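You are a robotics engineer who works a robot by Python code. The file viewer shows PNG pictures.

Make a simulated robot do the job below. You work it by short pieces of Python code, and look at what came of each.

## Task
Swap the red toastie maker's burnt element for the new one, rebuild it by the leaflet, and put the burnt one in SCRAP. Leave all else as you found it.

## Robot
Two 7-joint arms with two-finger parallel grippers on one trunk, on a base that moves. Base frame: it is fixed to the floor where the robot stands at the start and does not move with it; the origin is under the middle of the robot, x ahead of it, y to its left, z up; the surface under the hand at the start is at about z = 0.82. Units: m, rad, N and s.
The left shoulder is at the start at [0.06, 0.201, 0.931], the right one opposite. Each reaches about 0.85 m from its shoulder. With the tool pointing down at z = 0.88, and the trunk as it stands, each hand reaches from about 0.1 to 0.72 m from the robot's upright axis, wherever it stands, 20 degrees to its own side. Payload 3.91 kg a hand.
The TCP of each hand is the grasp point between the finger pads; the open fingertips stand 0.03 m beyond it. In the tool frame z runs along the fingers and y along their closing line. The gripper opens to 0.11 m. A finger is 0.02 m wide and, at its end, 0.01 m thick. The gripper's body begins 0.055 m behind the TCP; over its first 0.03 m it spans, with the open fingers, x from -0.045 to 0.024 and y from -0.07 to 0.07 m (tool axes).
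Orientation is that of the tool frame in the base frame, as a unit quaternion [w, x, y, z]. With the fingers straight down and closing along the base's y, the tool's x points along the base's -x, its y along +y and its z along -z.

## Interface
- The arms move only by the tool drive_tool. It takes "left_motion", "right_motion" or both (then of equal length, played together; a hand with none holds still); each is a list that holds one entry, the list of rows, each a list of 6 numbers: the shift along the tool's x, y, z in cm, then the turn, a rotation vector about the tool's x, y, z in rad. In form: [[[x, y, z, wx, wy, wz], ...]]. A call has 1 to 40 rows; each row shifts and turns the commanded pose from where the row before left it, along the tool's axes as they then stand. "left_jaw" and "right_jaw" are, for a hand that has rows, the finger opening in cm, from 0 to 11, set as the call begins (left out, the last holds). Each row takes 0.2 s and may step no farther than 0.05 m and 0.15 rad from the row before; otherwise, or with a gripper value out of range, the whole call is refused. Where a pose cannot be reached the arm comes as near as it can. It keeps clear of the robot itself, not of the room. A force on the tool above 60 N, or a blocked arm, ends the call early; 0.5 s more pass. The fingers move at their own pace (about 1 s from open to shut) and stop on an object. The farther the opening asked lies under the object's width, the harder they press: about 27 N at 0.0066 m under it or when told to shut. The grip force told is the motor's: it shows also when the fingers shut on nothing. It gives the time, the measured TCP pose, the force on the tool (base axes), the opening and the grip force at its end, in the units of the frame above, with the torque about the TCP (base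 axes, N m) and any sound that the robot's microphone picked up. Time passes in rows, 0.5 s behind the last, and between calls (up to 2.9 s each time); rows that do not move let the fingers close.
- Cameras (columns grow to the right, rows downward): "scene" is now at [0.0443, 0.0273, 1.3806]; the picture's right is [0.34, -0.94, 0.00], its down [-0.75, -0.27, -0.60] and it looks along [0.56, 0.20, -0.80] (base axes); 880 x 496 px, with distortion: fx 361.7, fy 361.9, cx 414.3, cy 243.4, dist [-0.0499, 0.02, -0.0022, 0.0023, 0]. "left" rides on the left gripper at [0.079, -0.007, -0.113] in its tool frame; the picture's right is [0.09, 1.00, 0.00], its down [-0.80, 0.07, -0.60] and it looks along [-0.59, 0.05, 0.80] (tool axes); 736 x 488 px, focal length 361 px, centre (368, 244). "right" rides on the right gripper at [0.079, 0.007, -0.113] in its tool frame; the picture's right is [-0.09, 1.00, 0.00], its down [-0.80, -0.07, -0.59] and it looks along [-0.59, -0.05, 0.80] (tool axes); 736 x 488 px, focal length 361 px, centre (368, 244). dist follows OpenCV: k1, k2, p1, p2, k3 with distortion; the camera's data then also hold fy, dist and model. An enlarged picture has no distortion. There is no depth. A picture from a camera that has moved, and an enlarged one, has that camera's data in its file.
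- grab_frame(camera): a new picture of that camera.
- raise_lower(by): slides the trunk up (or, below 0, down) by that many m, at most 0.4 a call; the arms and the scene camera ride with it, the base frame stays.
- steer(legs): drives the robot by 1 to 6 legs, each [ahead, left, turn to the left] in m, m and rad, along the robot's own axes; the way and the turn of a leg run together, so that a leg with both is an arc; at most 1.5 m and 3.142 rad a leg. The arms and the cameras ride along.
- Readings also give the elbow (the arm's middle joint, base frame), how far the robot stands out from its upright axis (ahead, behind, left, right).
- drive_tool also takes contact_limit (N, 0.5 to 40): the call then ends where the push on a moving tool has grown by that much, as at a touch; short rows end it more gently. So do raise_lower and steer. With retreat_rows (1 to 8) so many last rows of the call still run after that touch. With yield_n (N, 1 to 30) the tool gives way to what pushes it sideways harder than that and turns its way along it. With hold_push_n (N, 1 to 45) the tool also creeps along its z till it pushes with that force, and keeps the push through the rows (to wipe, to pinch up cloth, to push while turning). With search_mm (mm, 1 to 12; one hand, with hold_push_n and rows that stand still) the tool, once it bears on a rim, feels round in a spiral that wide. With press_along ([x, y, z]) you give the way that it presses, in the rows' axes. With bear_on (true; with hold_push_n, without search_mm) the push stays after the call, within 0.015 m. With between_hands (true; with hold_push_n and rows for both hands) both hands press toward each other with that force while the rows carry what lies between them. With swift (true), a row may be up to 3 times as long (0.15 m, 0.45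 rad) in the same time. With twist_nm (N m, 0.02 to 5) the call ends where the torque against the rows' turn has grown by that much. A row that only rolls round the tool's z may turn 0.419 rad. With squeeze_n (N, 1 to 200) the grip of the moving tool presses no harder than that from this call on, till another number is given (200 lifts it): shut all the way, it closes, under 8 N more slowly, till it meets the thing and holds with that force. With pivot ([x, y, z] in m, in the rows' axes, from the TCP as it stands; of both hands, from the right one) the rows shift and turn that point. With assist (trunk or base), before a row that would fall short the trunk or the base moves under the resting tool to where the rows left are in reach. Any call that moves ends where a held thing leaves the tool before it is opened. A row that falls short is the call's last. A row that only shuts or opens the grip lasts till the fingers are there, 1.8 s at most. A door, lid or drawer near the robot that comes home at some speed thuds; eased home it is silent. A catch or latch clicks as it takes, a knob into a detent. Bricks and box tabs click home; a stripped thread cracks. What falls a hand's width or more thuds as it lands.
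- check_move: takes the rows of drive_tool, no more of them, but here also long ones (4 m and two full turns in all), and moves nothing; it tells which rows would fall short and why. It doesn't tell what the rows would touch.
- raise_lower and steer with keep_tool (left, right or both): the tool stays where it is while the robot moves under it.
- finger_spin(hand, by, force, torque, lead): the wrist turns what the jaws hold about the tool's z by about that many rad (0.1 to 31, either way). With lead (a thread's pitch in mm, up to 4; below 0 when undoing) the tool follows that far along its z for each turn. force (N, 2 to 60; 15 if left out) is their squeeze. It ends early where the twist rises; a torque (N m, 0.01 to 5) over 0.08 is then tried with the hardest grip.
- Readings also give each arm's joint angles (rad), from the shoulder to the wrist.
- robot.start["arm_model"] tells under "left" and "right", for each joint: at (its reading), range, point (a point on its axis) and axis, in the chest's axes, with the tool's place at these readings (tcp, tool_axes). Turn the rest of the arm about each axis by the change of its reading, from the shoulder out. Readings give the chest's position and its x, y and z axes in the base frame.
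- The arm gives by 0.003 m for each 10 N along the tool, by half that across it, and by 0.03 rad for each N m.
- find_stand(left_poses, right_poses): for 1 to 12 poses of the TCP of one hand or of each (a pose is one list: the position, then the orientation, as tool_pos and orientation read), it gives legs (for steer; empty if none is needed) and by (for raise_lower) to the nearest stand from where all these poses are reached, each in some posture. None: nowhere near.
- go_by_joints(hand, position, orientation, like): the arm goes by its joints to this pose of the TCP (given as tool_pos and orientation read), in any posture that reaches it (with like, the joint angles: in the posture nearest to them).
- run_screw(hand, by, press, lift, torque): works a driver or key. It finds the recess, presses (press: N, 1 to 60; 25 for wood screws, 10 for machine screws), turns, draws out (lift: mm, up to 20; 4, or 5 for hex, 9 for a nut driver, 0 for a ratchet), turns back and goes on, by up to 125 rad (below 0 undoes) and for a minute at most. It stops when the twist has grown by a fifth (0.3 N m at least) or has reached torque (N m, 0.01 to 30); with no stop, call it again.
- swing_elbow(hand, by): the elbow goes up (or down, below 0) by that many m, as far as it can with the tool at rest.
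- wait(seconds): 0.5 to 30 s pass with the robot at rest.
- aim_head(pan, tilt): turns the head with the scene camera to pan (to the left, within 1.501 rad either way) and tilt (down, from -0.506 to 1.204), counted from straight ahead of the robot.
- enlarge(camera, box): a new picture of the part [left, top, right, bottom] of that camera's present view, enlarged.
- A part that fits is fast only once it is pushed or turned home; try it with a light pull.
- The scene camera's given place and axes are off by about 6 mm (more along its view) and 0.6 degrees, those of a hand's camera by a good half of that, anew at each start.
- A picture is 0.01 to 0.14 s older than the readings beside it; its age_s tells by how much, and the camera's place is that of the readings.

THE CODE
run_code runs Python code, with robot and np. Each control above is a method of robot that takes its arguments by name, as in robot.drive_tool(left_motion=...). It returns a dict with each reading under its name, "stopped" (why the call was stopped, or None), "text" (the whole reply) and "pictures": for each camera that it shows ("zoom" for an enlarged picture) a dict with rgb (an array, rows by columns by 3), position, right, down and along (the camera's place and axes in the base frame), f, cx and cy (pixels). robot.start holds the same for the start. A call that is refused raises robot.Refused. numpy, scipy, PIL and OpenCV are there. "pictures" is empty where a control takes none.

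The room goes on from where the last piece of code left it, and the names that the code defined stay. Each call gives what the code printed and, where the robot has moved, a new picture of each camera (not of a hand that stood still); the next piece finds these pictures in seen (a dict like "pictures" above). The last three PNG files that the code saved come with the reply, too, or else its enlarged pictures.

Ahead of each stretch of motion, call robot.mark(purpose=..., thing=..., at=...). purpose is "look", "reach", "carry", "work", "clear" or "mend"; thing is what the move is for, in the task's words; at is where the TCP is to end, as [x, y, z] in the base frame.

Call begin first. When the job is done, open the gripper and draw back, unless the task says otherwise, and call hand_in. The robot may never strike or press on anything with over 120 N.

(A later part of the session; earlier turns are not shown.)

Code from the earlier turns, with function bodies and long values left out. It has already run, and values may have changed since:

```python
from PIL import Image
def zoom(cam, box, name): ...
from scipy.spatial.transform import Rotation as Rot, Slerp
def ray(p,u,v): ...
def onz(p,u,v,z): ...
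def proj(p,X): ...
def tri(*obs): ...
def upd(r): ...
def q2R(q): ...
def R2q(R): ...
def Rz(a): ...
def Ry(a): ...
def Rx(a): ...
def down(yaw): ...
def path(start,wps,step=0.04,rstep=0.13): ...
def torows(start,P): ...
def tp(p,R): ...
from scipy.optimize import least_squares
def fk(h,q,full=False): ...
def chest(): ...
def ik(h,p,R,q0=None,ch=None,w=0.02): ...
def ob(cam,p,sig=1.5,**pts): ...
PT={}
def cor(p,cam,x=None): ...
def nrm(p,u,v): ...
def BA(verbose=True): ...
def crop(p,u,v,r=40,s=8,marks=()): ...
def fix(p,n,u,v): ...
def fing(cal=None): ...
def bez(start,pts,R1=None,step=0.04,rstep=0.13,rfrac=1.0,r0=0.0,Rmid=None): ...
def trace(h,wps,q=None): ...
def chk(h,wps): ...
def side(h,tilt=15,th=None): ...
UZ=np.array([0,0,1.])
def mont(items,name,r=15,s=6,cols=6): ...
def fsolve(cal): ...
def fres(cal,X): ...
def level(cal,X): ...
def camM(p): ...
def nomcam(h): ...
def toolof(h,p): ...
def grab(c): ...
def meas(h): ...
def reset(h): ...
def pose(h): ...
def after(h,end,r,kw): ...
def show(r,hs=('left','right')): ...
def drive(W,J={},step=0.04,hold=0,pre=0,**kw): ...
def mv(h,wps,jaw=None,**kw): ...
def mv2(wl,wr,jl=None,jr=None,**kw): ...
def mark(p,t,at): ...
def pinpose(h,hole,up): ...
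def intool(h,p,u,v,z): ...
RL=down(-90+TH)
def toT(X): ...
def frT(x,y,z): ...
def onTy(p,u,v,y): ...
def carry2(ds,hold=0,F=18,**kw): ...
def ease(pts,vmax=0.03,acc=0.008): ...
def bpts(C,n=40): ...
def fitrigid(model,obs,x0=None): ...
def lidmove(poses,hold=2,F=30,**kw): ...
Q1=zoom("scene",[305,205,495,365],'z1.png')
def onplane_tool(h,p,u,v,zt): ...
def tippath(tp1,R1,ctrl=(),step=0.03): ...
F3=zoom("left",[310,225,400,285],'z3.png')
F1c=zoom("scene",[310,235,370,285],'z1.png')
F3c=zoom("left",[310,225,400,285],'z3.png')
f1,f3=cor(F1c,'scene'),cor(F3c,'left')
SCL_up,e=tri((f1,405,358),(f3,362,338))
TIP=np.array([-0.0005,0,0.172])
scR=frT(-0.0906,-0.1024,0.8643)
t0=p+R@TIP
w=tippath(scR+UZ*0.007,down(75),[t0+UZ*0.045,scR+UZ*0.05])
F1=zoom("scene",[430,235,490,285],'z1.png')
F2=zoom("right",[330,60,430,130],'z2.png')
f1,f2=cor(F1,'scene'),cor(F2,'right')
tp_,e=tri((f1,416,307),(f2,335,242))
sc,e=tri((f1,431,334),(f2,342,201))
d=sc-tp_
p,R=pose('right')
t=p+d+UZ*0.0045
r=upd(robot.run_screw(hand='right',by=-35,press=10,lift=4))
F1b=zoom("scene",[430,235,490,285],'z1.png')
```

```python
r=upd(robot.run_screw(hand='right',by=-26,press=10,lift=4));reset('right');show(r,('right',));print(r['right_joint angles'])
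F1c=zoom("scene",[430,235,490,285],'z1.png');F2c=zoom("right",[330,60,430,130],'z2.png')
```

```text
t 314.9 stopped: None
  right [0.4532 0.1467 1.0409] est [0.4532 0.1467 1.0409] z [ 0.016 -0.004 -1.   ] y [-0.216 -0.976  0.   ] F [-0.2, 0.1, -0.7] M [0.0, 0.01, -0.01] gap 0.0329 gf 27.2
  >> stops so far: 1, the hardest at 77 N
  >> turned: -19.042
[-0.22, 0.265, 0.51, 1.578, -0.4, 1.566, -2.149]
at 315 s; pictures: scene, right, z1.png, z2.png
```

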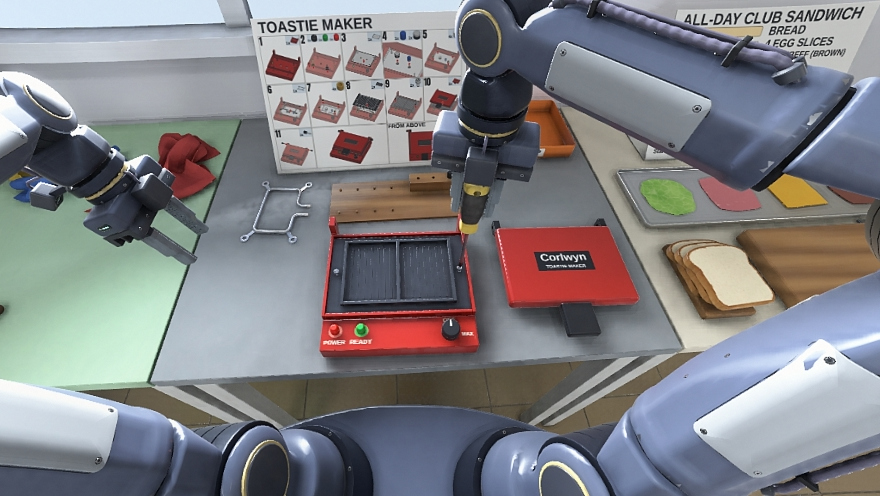

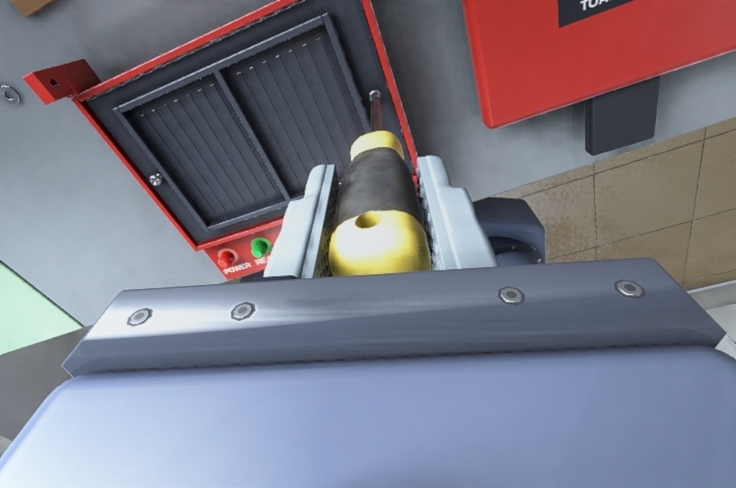

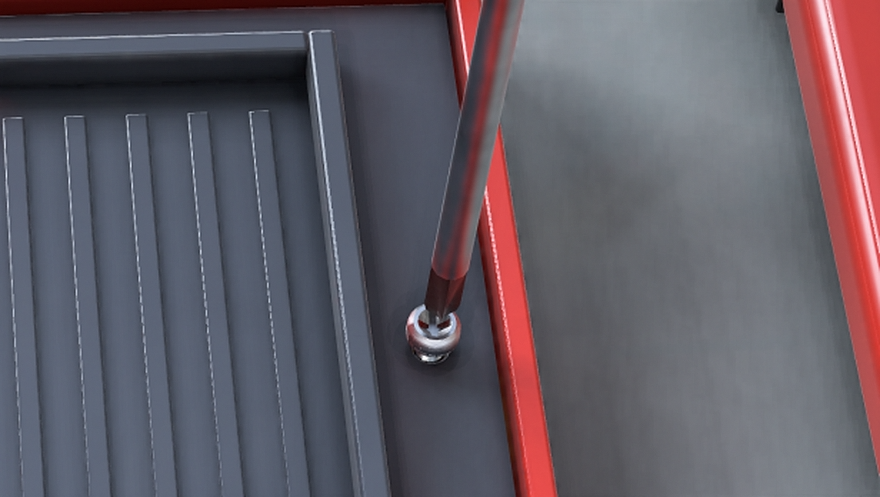

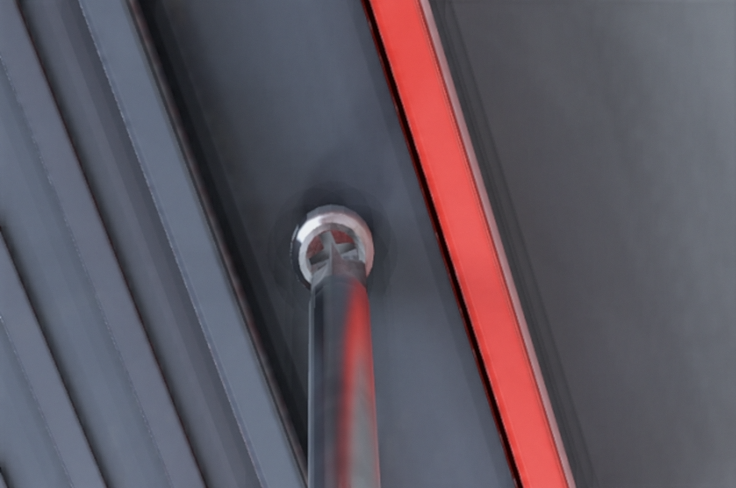

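```python
r=upd(robot.run_screw(hand='right',by=-7,press=10,lift=4));reset('right');show(r,('right',));print(r['right_joint angles'])
F1d=zoom("scene",[430,235,490,285],'a.png')
Image.fromarray(np.hstack([crop(p,432,340,45,4) for p in(F1,F1b,F1c,F1d)])).save('z1.png')
```

```text
t 342.2 stopped: None
  right [0.4541 0.1452 1.0386] est [0.4541 0.1452 1.0386] z [-0.021  0.004 -1.   ] y [-0.121  0.993  0.006] F [-0.4, 0.9, -1.9] M [0.03, 0.02, -0.02] gap 0.0329 gf 26.6
  >> stops so far: 1, the hardest at 77 N
  >> turned: -6.964
[-0.49, 0.257, 0.154, 1.566, -0.302, 1.553, 0.564]
at 342 s; pictures: scene, right, a.png, z1.png
```

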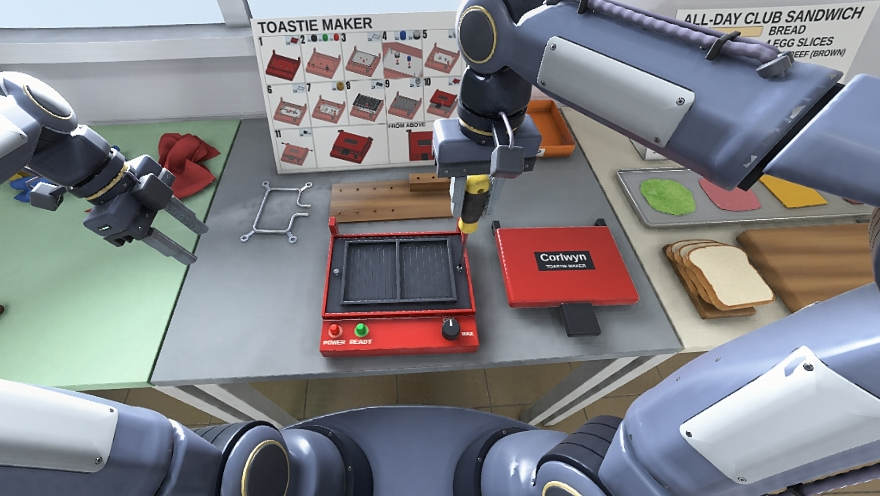

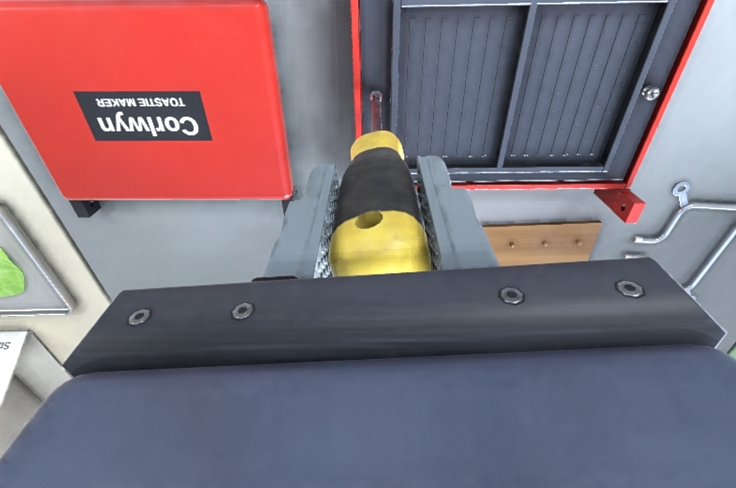

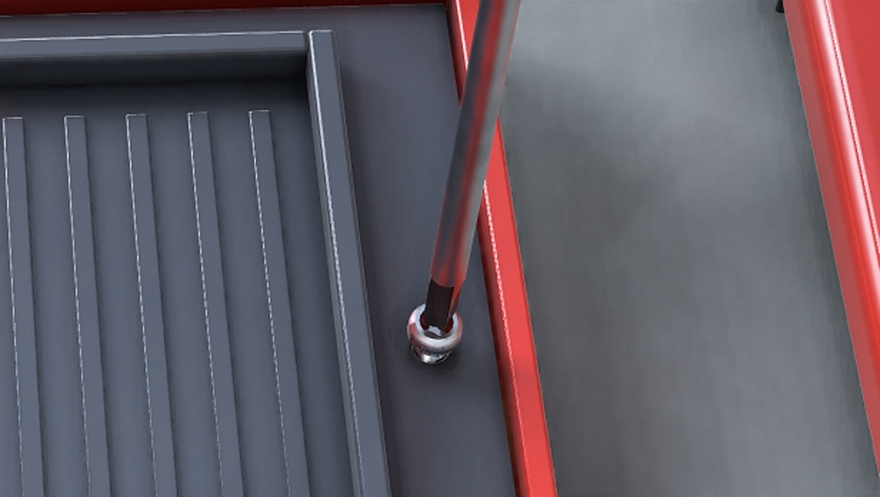

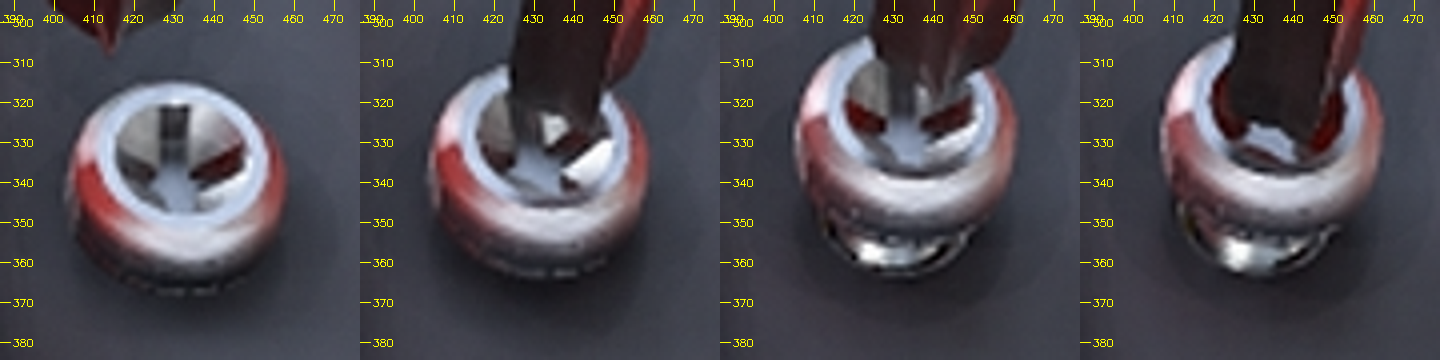

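```python
q1=cor(Q1,'scene')
for nm,uv,z in(('wall in L',(222,207),.866),('frame out L',(263,207),.874),('frame out R',(602,196),.874),('wall in R',(644,196),.866),('rib L',(428,200),.874),('rib R',(437,200),.874),('frame back',(432,104),.874),('frame front',(434,299),.874),('wall back in',(430,92),.866),('wall front in',(434,326),.866)):print(nm,toT(onz(q1,*uv,z)))
p,R=pose('right')
SBR=np.array([0.45,-0.06,1.09]);RSR=Rx(20)@down(90)
wr=[(p+UZ*0.012,R,0.006)]+bez((p+UZ*0.012,R),[p+UZ*0.06,SBR+[0,0.08,0.01],SBR],RSR,r0=0.15)
gS=frT(-0.0905,0.1022,0.891)
wl=[(None,None)]*7+bez(pose('left'),[gS+[0,0.06,0.07],gS+UZ*0.016],RL,step=0.028)
trace('right',wr);trace('left',wl);print(len(wr),len(wl))
mark('reach','left plate screw',gS)
r=mv2(wl,wr,jl=2.2)
U1=zoom("left",[300,120,440,230],'z1.png');U2=zoom("scene",[300,235,380,295],'z2.png')
```

```text
wall in L [-0.0921  0.113   0.866 ]
frame out L [-0.0979  0.0893  0.874 ]
frame out R [-0.097  -0.0911  0.874 ]
wall in R [-0.0928 -0.1151  0.866 ]
rib L [-0.0965  0.0018  0.874 ]
rib R [-0.0966 -0.003   0.874 ]
frame back [-0.0323 -0.0008  0.874 ]
frame front [-0.1551 -0.0009  0.874 ]
wall back in [-0.0174  0.0006  0.866 ]
wall front in [-0.166  -0.0005  0.866 ]
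right end q [-0.08  0.   -0.15  1.43 -0.    1.71 -1.64] worst 0
left end q [-0.38  0.23  0.01  1.97 -0.36  1.11 -0.94] worst 0
15 15
t 346.6 stopped: None
  left [0.4458 0.3539 0.9088] est [0.4455 0.3538 0.9073] z [ 0.001 -0.001 -1.   ] y [0.999 0.037 0.001] F [0.9, 0.0, -0.3] M [-0.01, 0.01, -0.03] gap 0.0216 gf 0.0
  right [ 0.4513 -0.0587  1.0915] est [ 0.4506 -0.0594  1.0908] z [ 0.003  0.343 -0.939] y [-1.     0.003 -0.002] F [-0.1, 0.4, -1.2] M [0.01, 0.0, -0.02] gap 0.0329 gf 27.2
  >> stops so far: 1, the hardest at 77 N
at 347 s; pictures: scene, right, left, z1.png, z2.png
```

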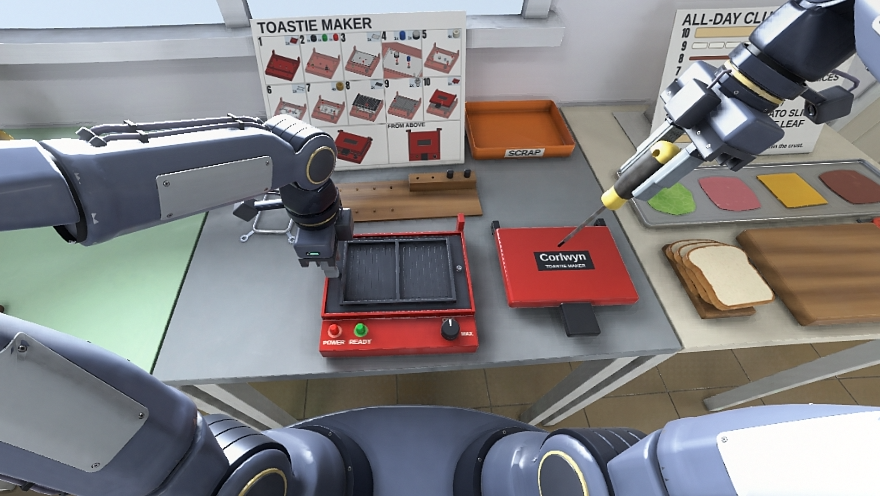

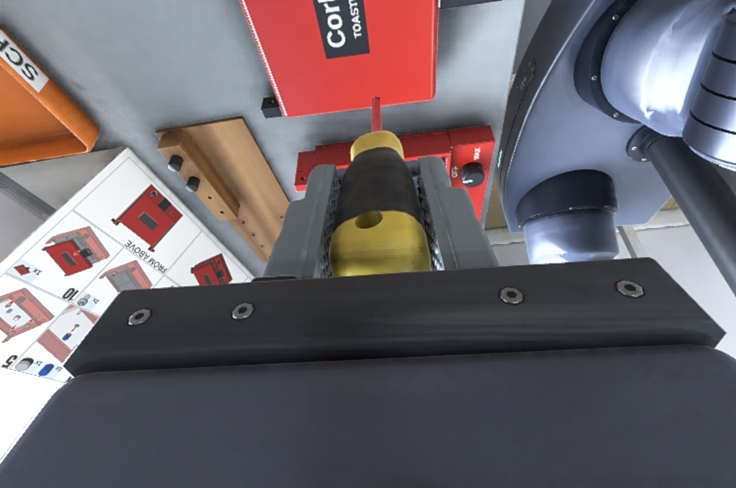

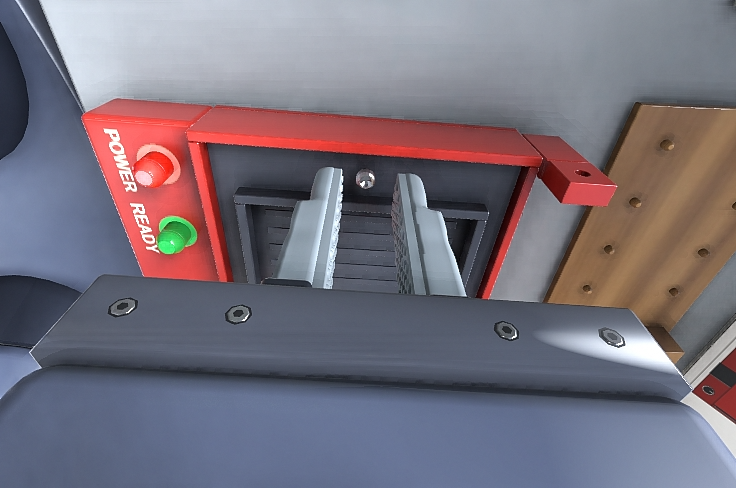

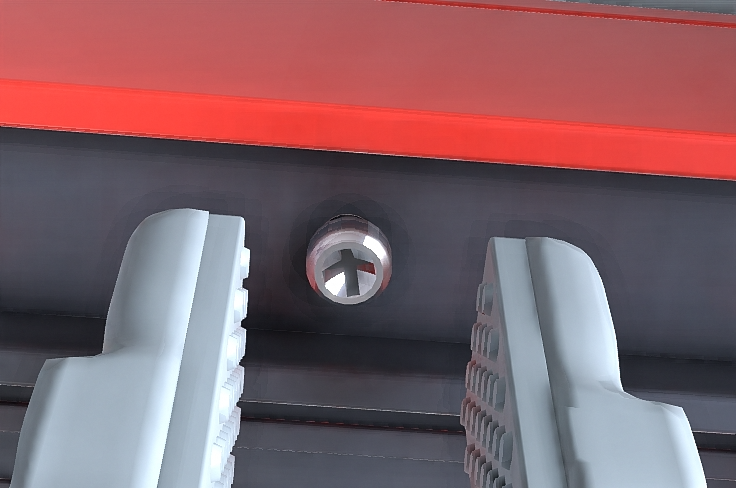

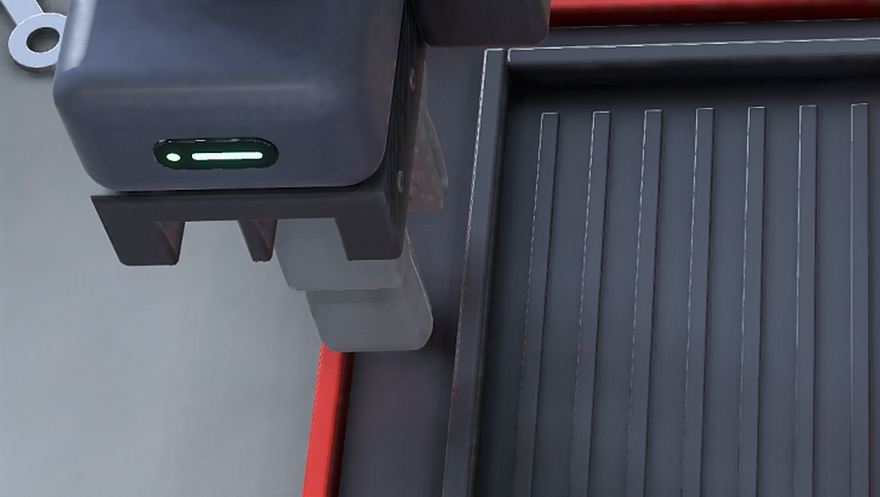

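```python
def zavg(h,p): return 0.5*(toolof(h,p)[0][2]+pose(h)[0][2])
def rel(h,p,u,v,z):
    """point at world height z seen at (u,v): offset from the TCP in base axes, pose noise averaged"""
    P,R=toolof(h,p);X=onz(cor(p,h),u,v,z+P[2]-zavg(h,p));return X-P
d=rel('left',U1,349,272,0.868);print(d,RL.T@d)
print('wall',RL.T@rel('left',U1,349,151,0.866),'frame',RL.T@rel('left',U1,349,409,0.874))
p,R=pose('left');t=p+d+UZ*(0.0289-0.0058)
print(t,toT(t))
r=mv('left',[(t+UZ*0.008,R,0.009),(t,R,0.004)],contact_limit=4)
U3=zoom("left",[300,120,440,230],'z1.png')
```

```text
[-0.0009 -0.0006 -0.0401] [-0.0005 -0.001   0.0401]
wall [ 0.0119 -0.0019  0.0421] frame [-0.0135  0.0001  0.0341]
[0.4446 0.3532 0.8903] [-0.0914  0.1017  0.8903]
t 347.8 stopped: None
  left [0.4431 0.3527 0.89  ] est [0.4444 0.3531 0.8903] z [-0.001 -0.001 -1.   ] y [ 0.999  0.036 -0.001] F [-1.0, 0.0, 0.0] M [0.04, 0.03, 0.02] gap 0.0216 gf 0.1
  >> stops so far: 1, the hardest at 77 N
at 348 s; pictures: scene, left, z1.png
```

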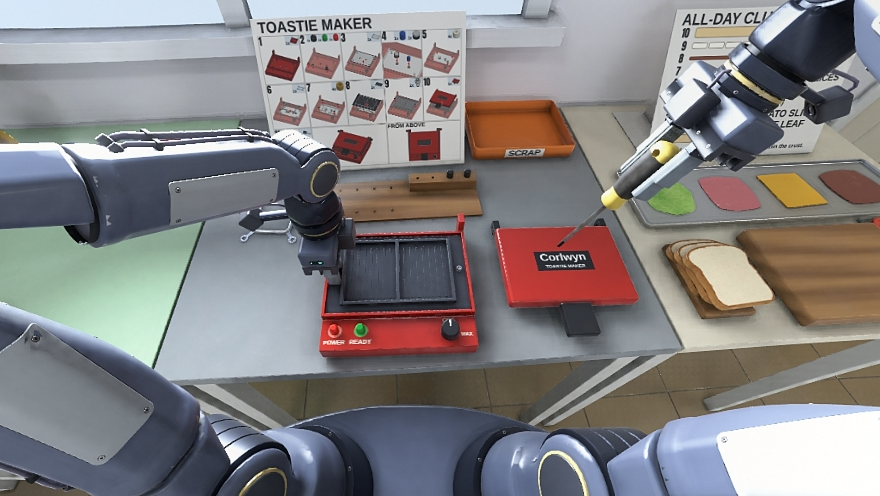

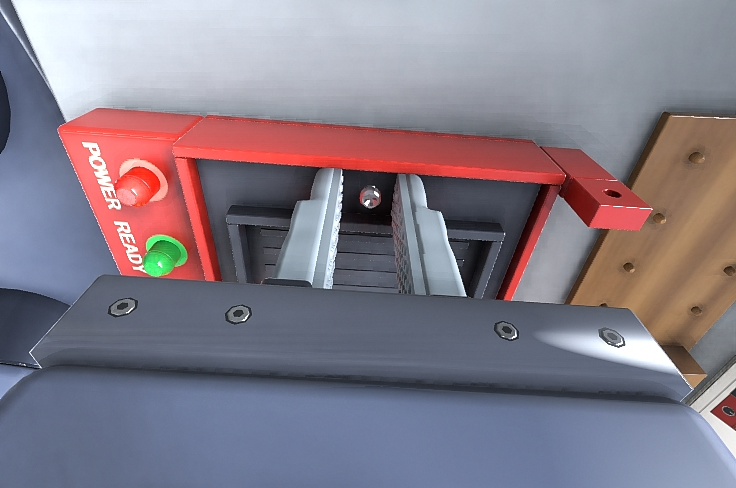

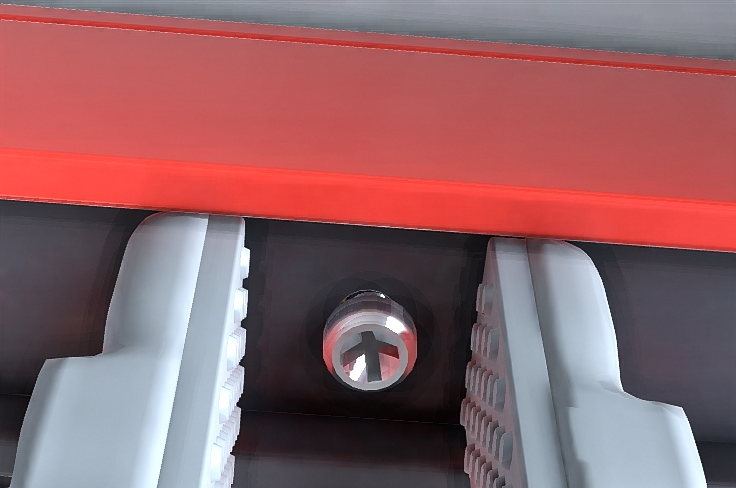

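```python
s_=onplane_tool('left',U3,370,357,0.0228);print(s_)
p,R=pose('left');t=p+R@[0,s_[1],0]
r=mv('left',[(t,R)],jaw=0,hold=4)
SCG={'L':pose('left')};U4=zoom("left",[300,120,440,230],'a.png')
mark('carry','left plate screw',t+UZ*0.016)
r=mv('left',[(t+UZ*0.006,R,0.002),(t+UZ*0.016,R,0.005)],contact_limit=6)
U5=zoom("left",[300,120,440,230],'z1.png')
```

```text
[-0.0006  0.0012  0.0228]
t 348.8 stopped: None
  left [0.4446 0.3531 0.8903] est [0.4455 0.3532 0.8903] z [-0.003 -0.002 -1.   ] y [ 0.999  0.036 -0.003] F [-1.6, -1.6, -0.1] M [-0.06, 0.05, 0.02] gap 0.0079 gf 26.8
  >> left_mean force: [-1.41, -0.95, 0.05]
  >> right_mean force: [-0.14, -0.32, -0.8]
  >> stops so far: 1, the hardest at 77 N
t 350.2 stopped: None
  left [0.4452 0.3539 0.9057] est [0.4456 0.3533 0.9062] z [ 0. -0. -1.] y [0.999 0.035 0.   ] F [0.0, -0.4, -0.4] M [0.03, 0.04, -0.02] gap 0.0079 gf 26.8
  >> stops so far: 1, the hardest at 77 N
at 350 s; pictures: scene, left, a.png, z1.png
```

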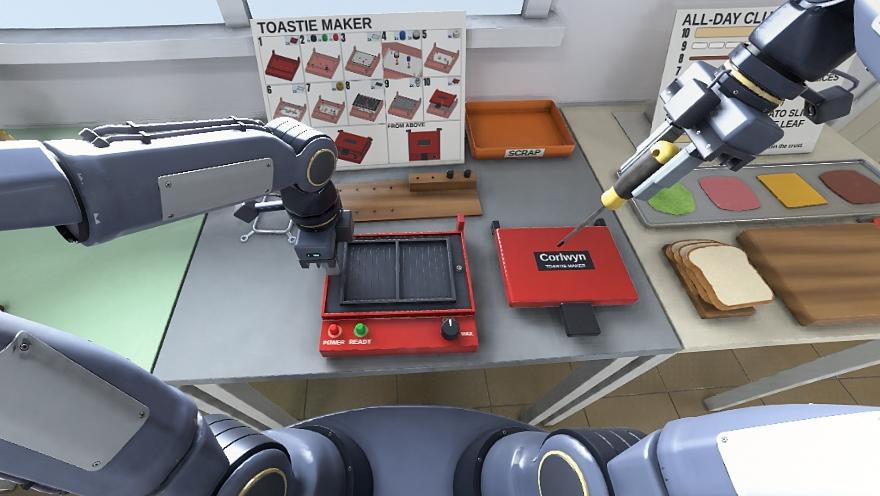

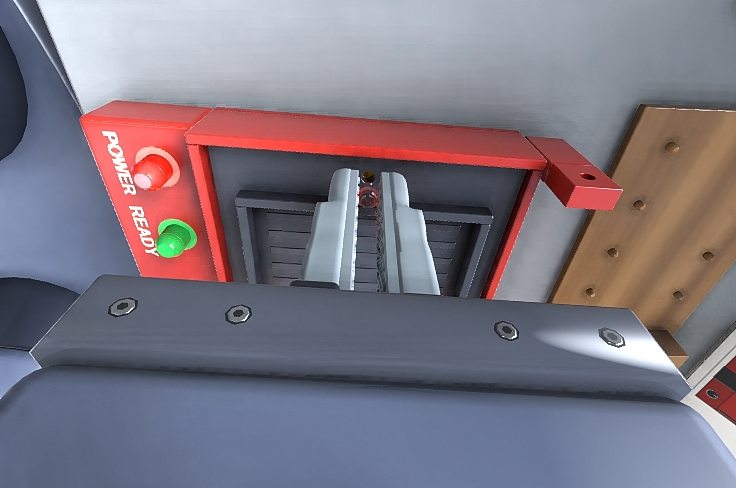

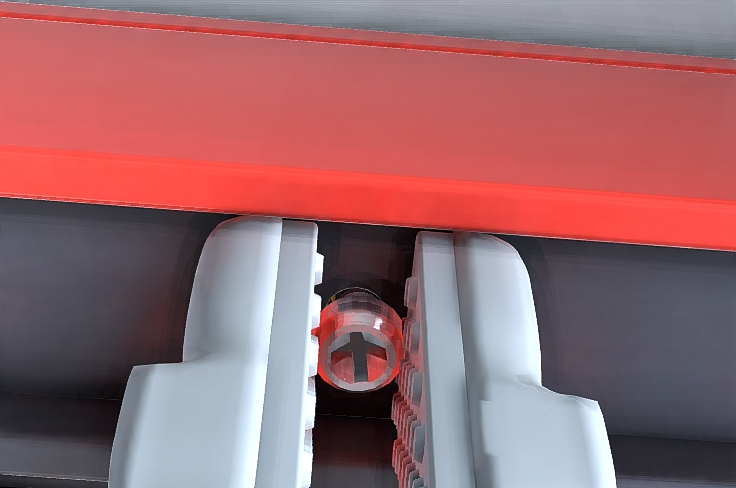

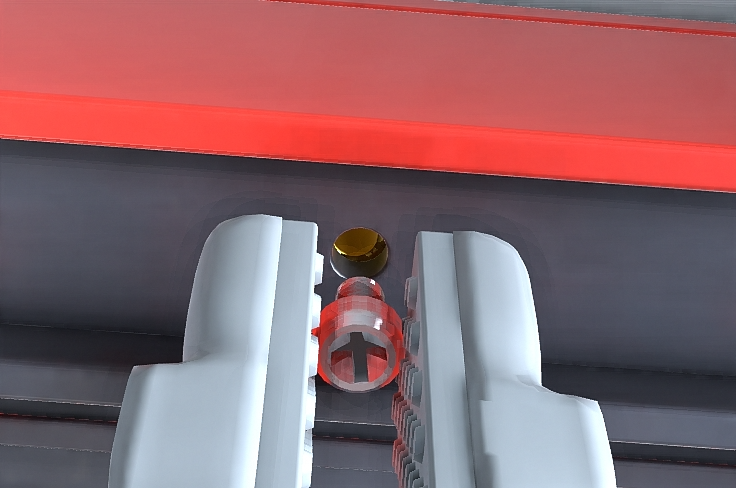

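```python
SOFF=onplane_tool('left',U5,360,358,0.0228);print(SOFF,onplane_tool('left',U5,360,299,0.035))
p,R=pose('left');t=PT['h1']+UZ*0.040-R@[SOFF[0],SOFF[1],0]
w=bez((p,R),[p+UZ*0.07,t+UZ*0.09,t],R,step=0.035);trace('left',w)
mark('carry','left plate screw',t-UZ*0.01)
r=mv('left',w)
V1=zoom("left",[300,120,440,230],'z1.png');V2=zoom("scene",[385,150,465,200],'z2.png');V3=zoom("right",[150,150,260,240],'z3.png')
```

```text
[-0.0008  0.0003  0.0228] [-0.0009  0.0002  0.035 ]
left end q [-0.41  1.06  0.05  0.78 -0.36  1.47 -1.02] worst 0
t 352.7 stopped: None
  left [0.6819 0.2137 0.892 ] est [0.6819 0.2168 0.8923] z [ 0.003  0.002 -1.   ] y [0.999 0.035 0.003] F [-0.6, -0.4, 0.1] M [0.04, 0.02, -0.04] gap 0.0079 gf 27.2
  >> stops so far: 1, the hardest at 77 N
at 353 s; pictures: scene, left, z1.png, z2.png, z3.png
```

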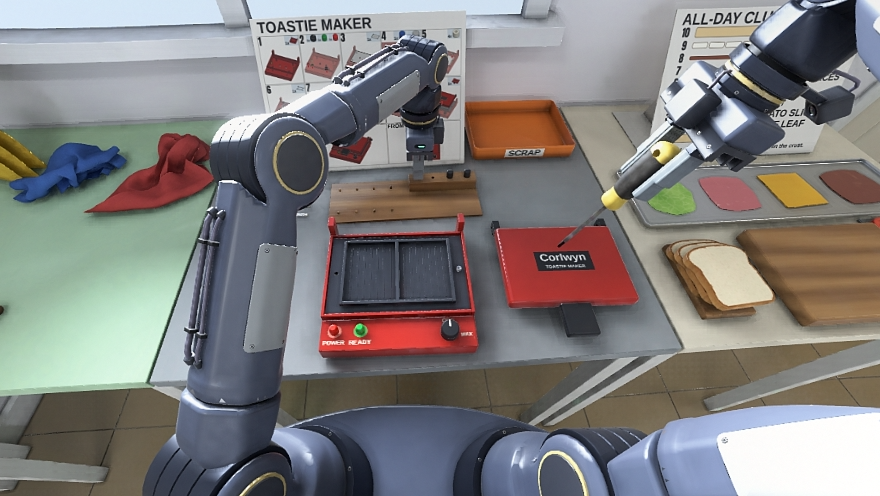

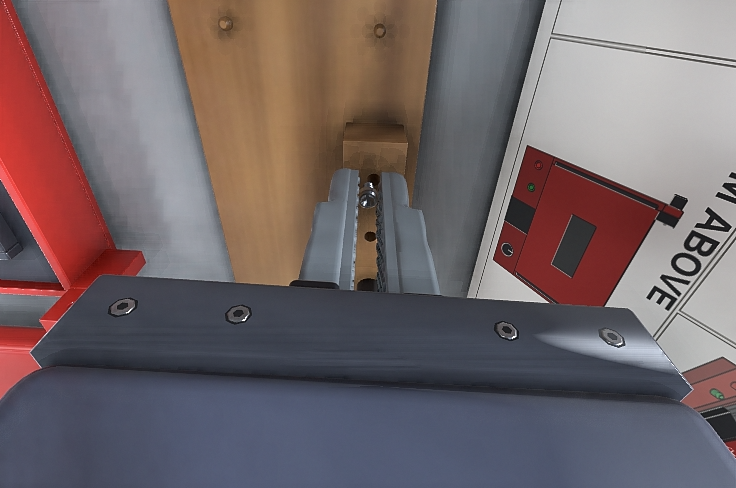

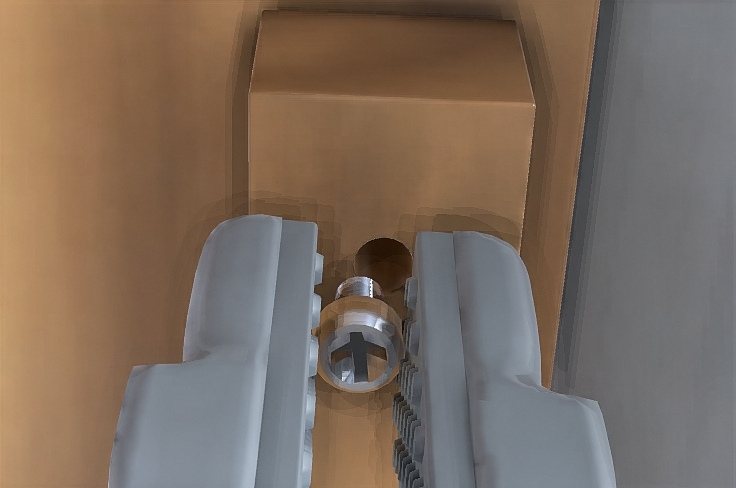

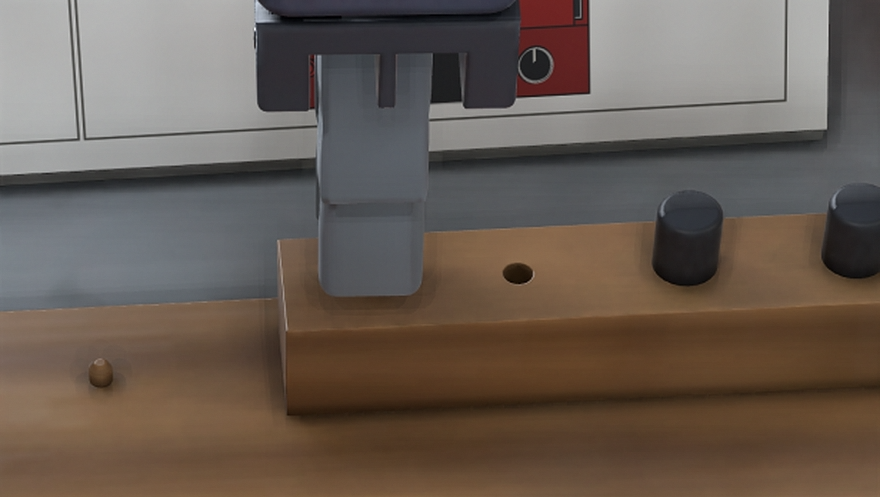

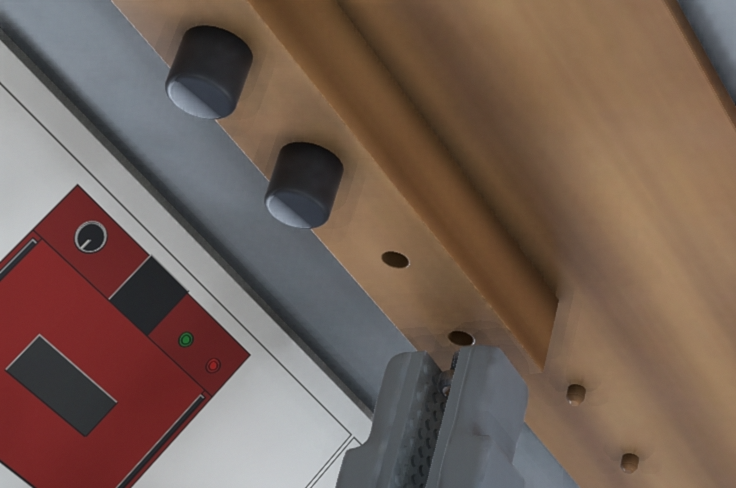

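```python
def pnp(h,obs,verbose=True):
    """obs: (pic,X,u,v) all from one rest pose. Returns true tool pose."""
    p0=obs[0][0];P,R=toolof(h,p0);Pe=0.5*(P+pose(h)[0])
    def f(x):
        dR=Rot.from_rotvec(x[3:]).as_matrix();o=[]
        for p,X,u,v in obs:
            q=cor(p,h);q['position']=P+x[:3]+dR@(q['position']-P)
            for k in('right','down','along'):q[k]=dR@q[k]
            o+=list((proj(q,X)-[u,v])/p['f']*np.linalg.norm(X-q['position'])/0.0003)
        return np.r_[o,(P+x[:3]-Pe)/0.0015,x[3:]/0.003]
    s=least_squares(f,np.zeros(6),x_scale=0.001,loss='soft_l1',f_scale=2)
    if verbose:print('pnp res',(f(s.x)[:-6]*0.3).round(2),'dx',(s.x*1000).round(1),'true-est',((P+s.x[:3]-pose(h)[0])*1000).round(1))
    return P+s.x[:3],Rot.from_rotvec(s.x[3:]).as_matrix()@R
sl_=seen['left']
P,R=pnp('left',[(V1,PT['h1'],385,265),(V1,PT['blkFL'],249,93),(V1,PT['blkBL'],534,104),(sl_,PT['h2'],370,237),(sl_,PT['p4'],222,24),(sl_,PT['p8'],380,31)])
tipw=P+R@[-0.0009,0.0002,0.035];d=PT['h1']-tipw;print(d)
print('direct',R@(onplane_tool('left',V1,385,265,0.035-d[2])-[-0.0009,0.0002,0.035-d[2]]))
```

```text
pnp res [-0.14 -0.    0.19 -0.13  0.11  0.21 -0.01 -0.14 -0.05 -0.41 -0.13  0.52] dx [-2.1  2.3 -0.6  0.4  0.4 -3.5] true-est [-2.3 -1.6 -0.9]
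[ 0.0022  0.0021 -0.004 ]
direct [0.0023 0.0021 0.    ]
at 353 s; pictures: none, as the robot has not moved
```

```python
p,R=pose('left');t=p+[d[0],d[1],0]
r=mv('left',[(t-UZ*0.001,R),(None,None),(t+UZ*(d[2]-0.0052),R,0.003)],contact_limit=3)
V4=zoom("left",[300,120,440,230],'z1.png');SCP={'h1':pose('left')}
```

```text
t 354.2 stopped: stopped in row 5 (left hand): the force on the tool changed by as much as was asked; the commanded pose now lies on the row's line, as far along as the tool got
  left [0.6845 0.2181 0.8862] est [0.6845 0.2181 0.8862] z [ 0.003  0.001 -1.   ] y [0.999 0.037 0.003] F [-0.3, 0.0, 0.2] M [-0.04, 0.0, 0.0] gap 0.0079 gf 26.8
  >> stops so far: 1, the hardest at 77 N
  >> stopped in row 5 (left hand): the force on the tool changed by as much as was asked; the commanded pose now lies on the row's line, as far along as the tool got
at 354 s; pictures: scene, left, z1.png
```

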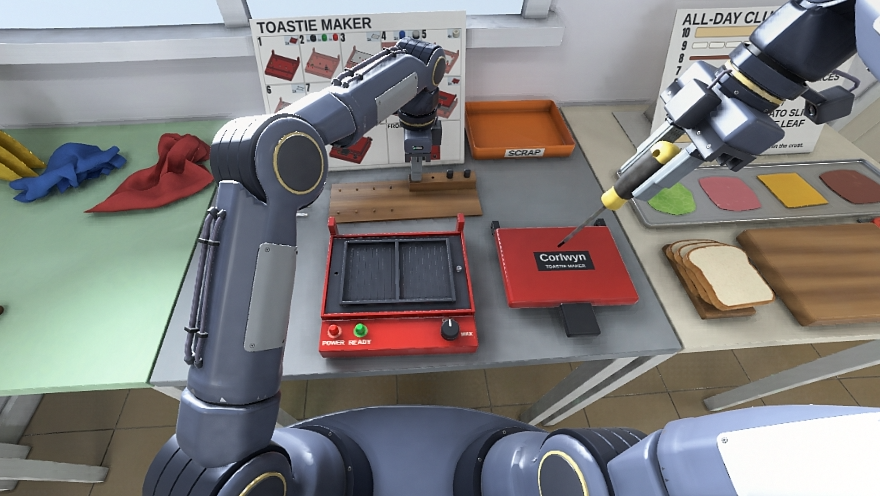

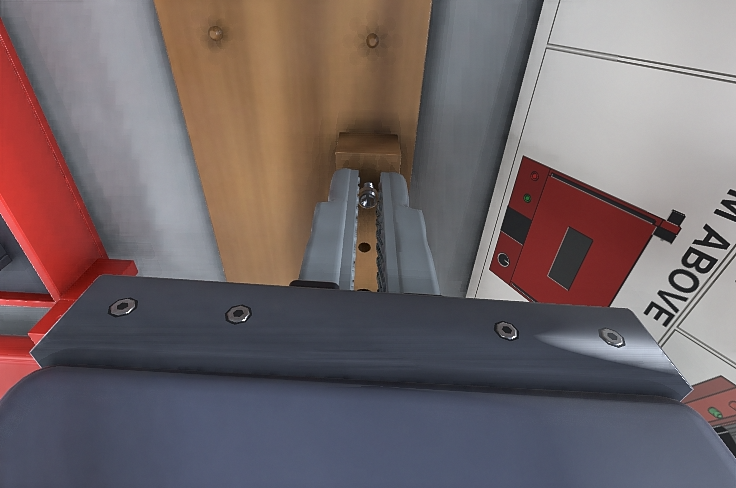

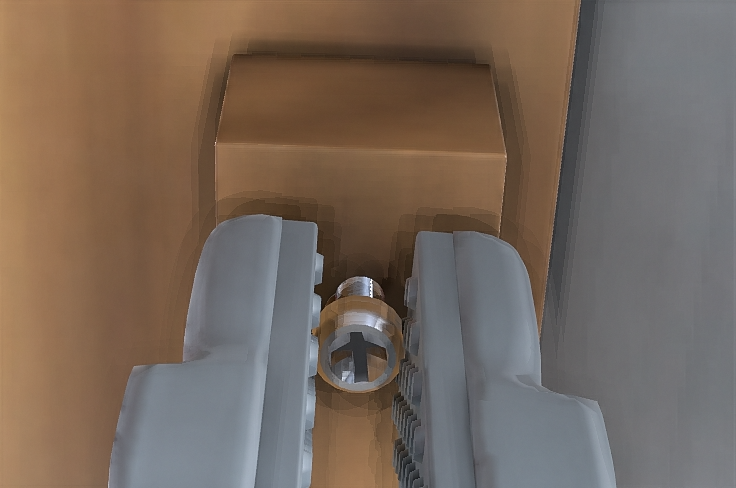

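```python
sl_=seen['left']
P,R=pnp('left',[(V4,PT['blkFL'],215,142),(V4,PT['blkBL'],507,154),(sl_,PT['h2'],365,247),(sl_,PT['p4'],212,34),(sl_,PT['p8'],373,41)])
tipw=P+R@[-0.0009,0.0002,0.035];d=PT['h1']-tipw;print(d)
V5=zoom("left",[345,170,395,215],'z1.png');V6=zoom("right",[185,195,245,235],'z2.png')
```

```text
pnp res [ 0.36 -0.12  0.05  0.09 -0.31  0.08  0.02 -0.45 -0.18  0.37] dx [-2.7  1.2  0.4 -0.   0.  -5.5] true-est [-2.2  0.3 -0. ]
[-0.0003 -0.001   0.0011]
at 354 s; pictures: z1.png, z2.png
```

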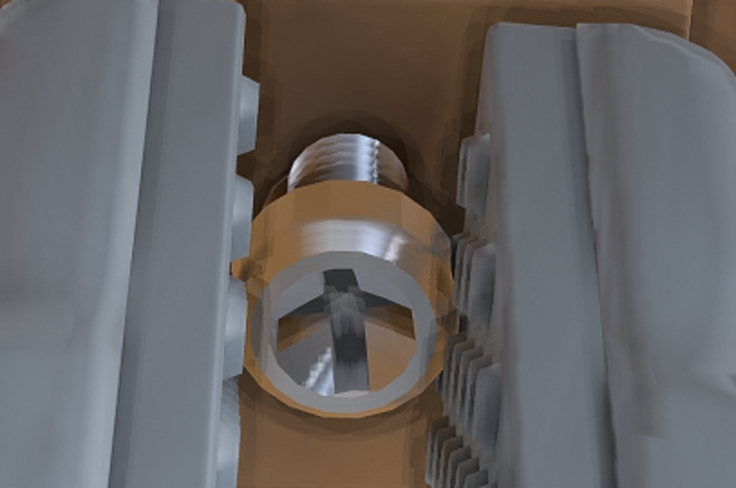

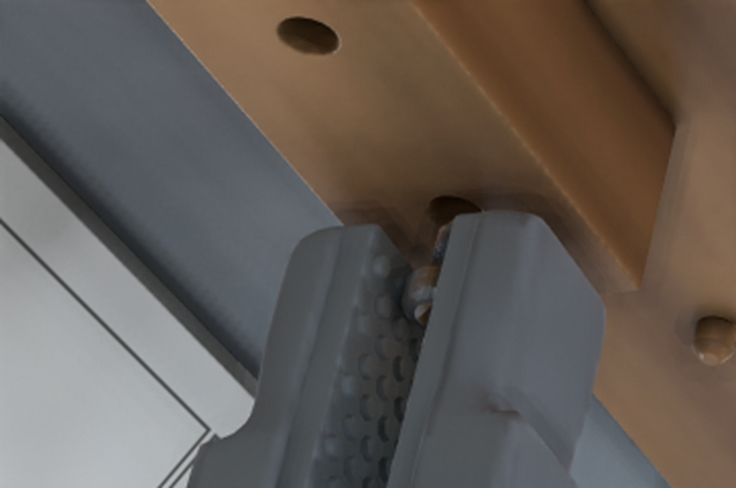

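```python
p,R=pose('left');t=p+[-0.0003,-0.0009,0]
r=mv('left',[(p+UZ*0.0005+0.5*(t-p),R),(t+UZ*0.0003,R),(t-UZ*0.0044,R,0.002)],contact_limit=3)
V4=zoom("left",[300,120,440,230],'z1.png');SCP={'h1':pose('left')}
```

```text
t 355.7 stopped: stopped in row 5 (left hand): the force on the tool changed by as much as was asked; the commanded pose now lies on the row's line, as far along as the tool got
  left [0.6844 0.2178 0.8862] est [0.6844 0.2178 0.8862] z [ 0.002  0.001 -1.   ] y [0.999 0.036 0.003] F [0.6, 0.2, 0.8] M [0.0, -0.01, 0.01] gap 0.0079 gf 27.0
  >> stops so far: 1, the hardest at 77 N
  >> stopped in row 5 (left hand): the force on the tool changed by as much as was asked; the commanded pose now lies on the row's line, as far along as the tool got
at 356 s; pictures: scene, z1.png
```

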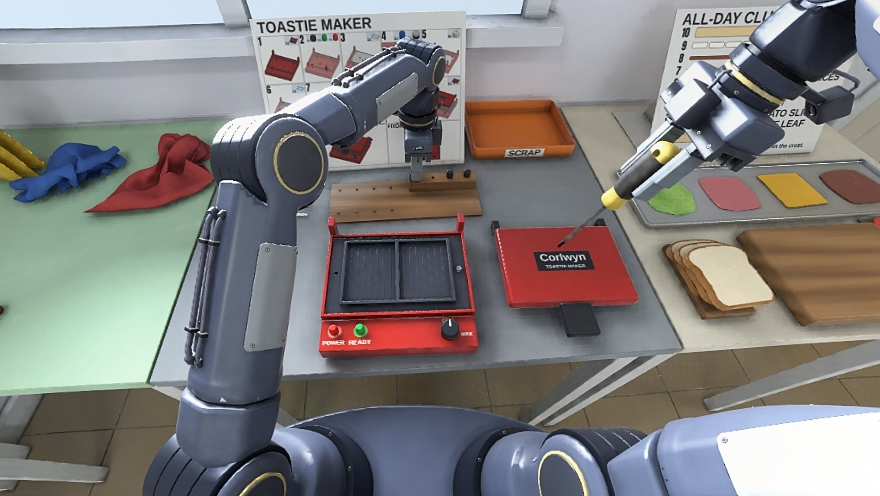

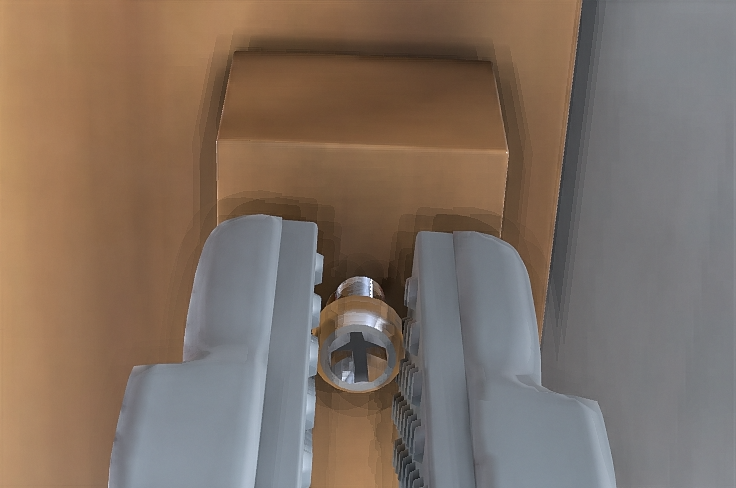

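```python
P,R=pnp('left',[(V4,PT['blkFL'],217,139),(V4,PT['blkBL'],509,151)])
print(PT['h1']-(P+R@[-0.0009,0.0002,0.035]))
p,R=pose('left');t=p+[-0.0001,-0.0010,0]
r=mv('left',[(t+UZ*0.001,R),(None,None),(t-UZ*0.0042,R,0.002)],contact_limit=3)
V4=zoom("left",[300,120,440,230],'z1.png');SCP={'h1':pose('left')}
```

```text
pnp res [ 0.03 -0.19 -0.1   0.15] dx [-2.4  0.9 -0.4  0.   0.1 -0.4] true-est [-2.   0.  -0.8]
[-0.0005 -0.0004  0.0019]
t 357.2 stopped: None
  left [0.6839 0.2167 0.8831] est [0.6841 0.2167 0.8826] z [ 0.003  0.002 -1.   ] y [0.999 0.037 0.003] F [0.0, -0.6, -0.2] M [-0.03, 0.0, -0.02] gap 0.0079 gf 27.2
  >> stops so far: 1, the hardest at 77 N
at 357 s; pictures: scene, left, z1.png
```

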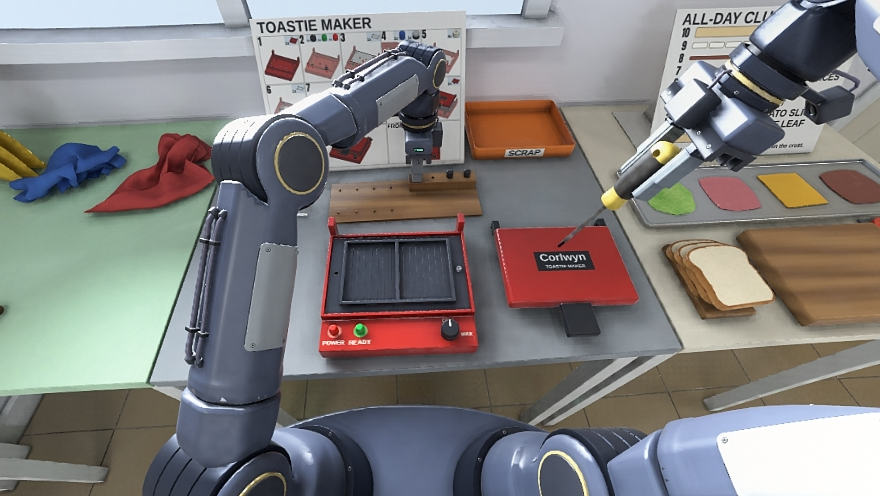

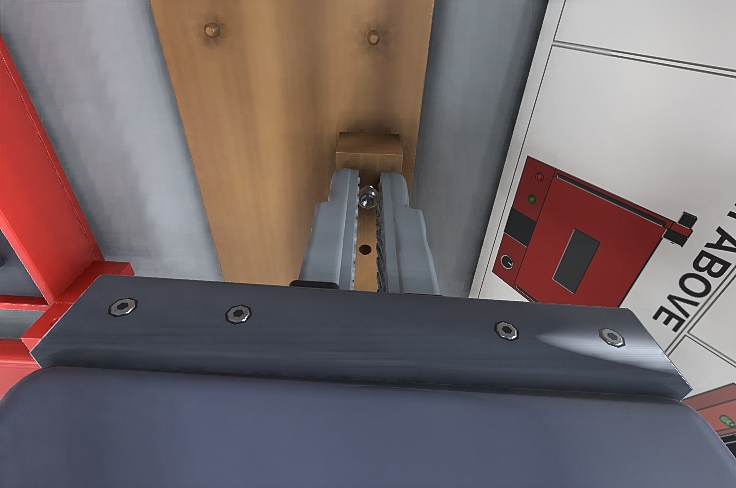

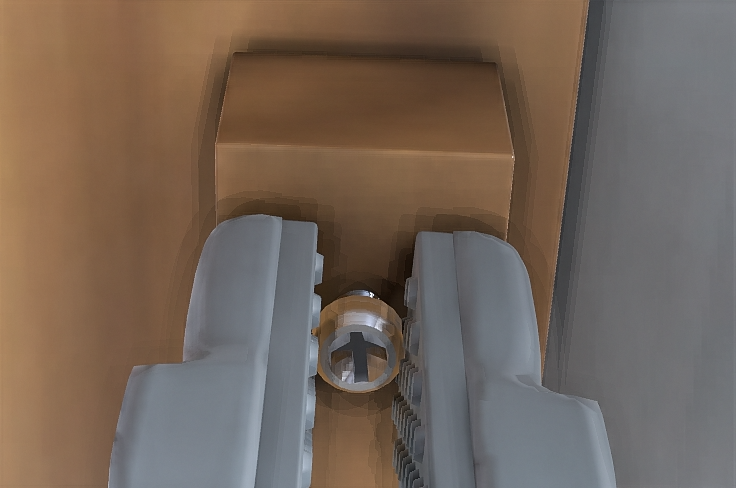

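```python
p,R=pose('left')
mark('clear','left plate screw',p+UZ*0.016)
r=mv('left',[(p-UZ*0.0008,R),(None,None),(None,None),(p+UZ*0.016,R,0.016)],jaw=2.0)
V7=zoom("left",[300,120,440,230],'z1.png')
gS=frT(-0.0905,-0.1027,0.891);p=pose('left')[0]
w=bez((p,R),[p+UZ*0.08,gS+UZ*0.1,gS+UZ*0.016],RL,step=0.035)
mark('reach','right plate screw',gS)
r=mv('left',w)
U1=zoom("left",[300,120,440,230],'z2.png')
```

```text
t 358.8 stopped: None
  left [0.6837 0.2169 0.9001] est [0.684  0.2168 0.8991] z [ 0.003  0.003 -1.   ] y [0.999 0.037 0.004] F [0.5, -0.4, -0.2] M [-0.01, -0.02, 0.02] gap 0.0199 gf 0.1
  >> stops so far: 1, the hardest at 77 N
t 361.0 stopped: None
  left [0.4544 0.1483 0.908 ] est [0.4537 0.1488 0.9072] z [ 0.003  0.003 -1.   ] y [0.999 0.037 0.003] F [-0.4, 0.0, -0.2] M [0.01, 0.07, 0.0] gap 0.0199 gf 0.1
  >> stops so far: 1, the hardest at 77 N
at 361 s; pictures: scene, left, z1.png, z2.png
```

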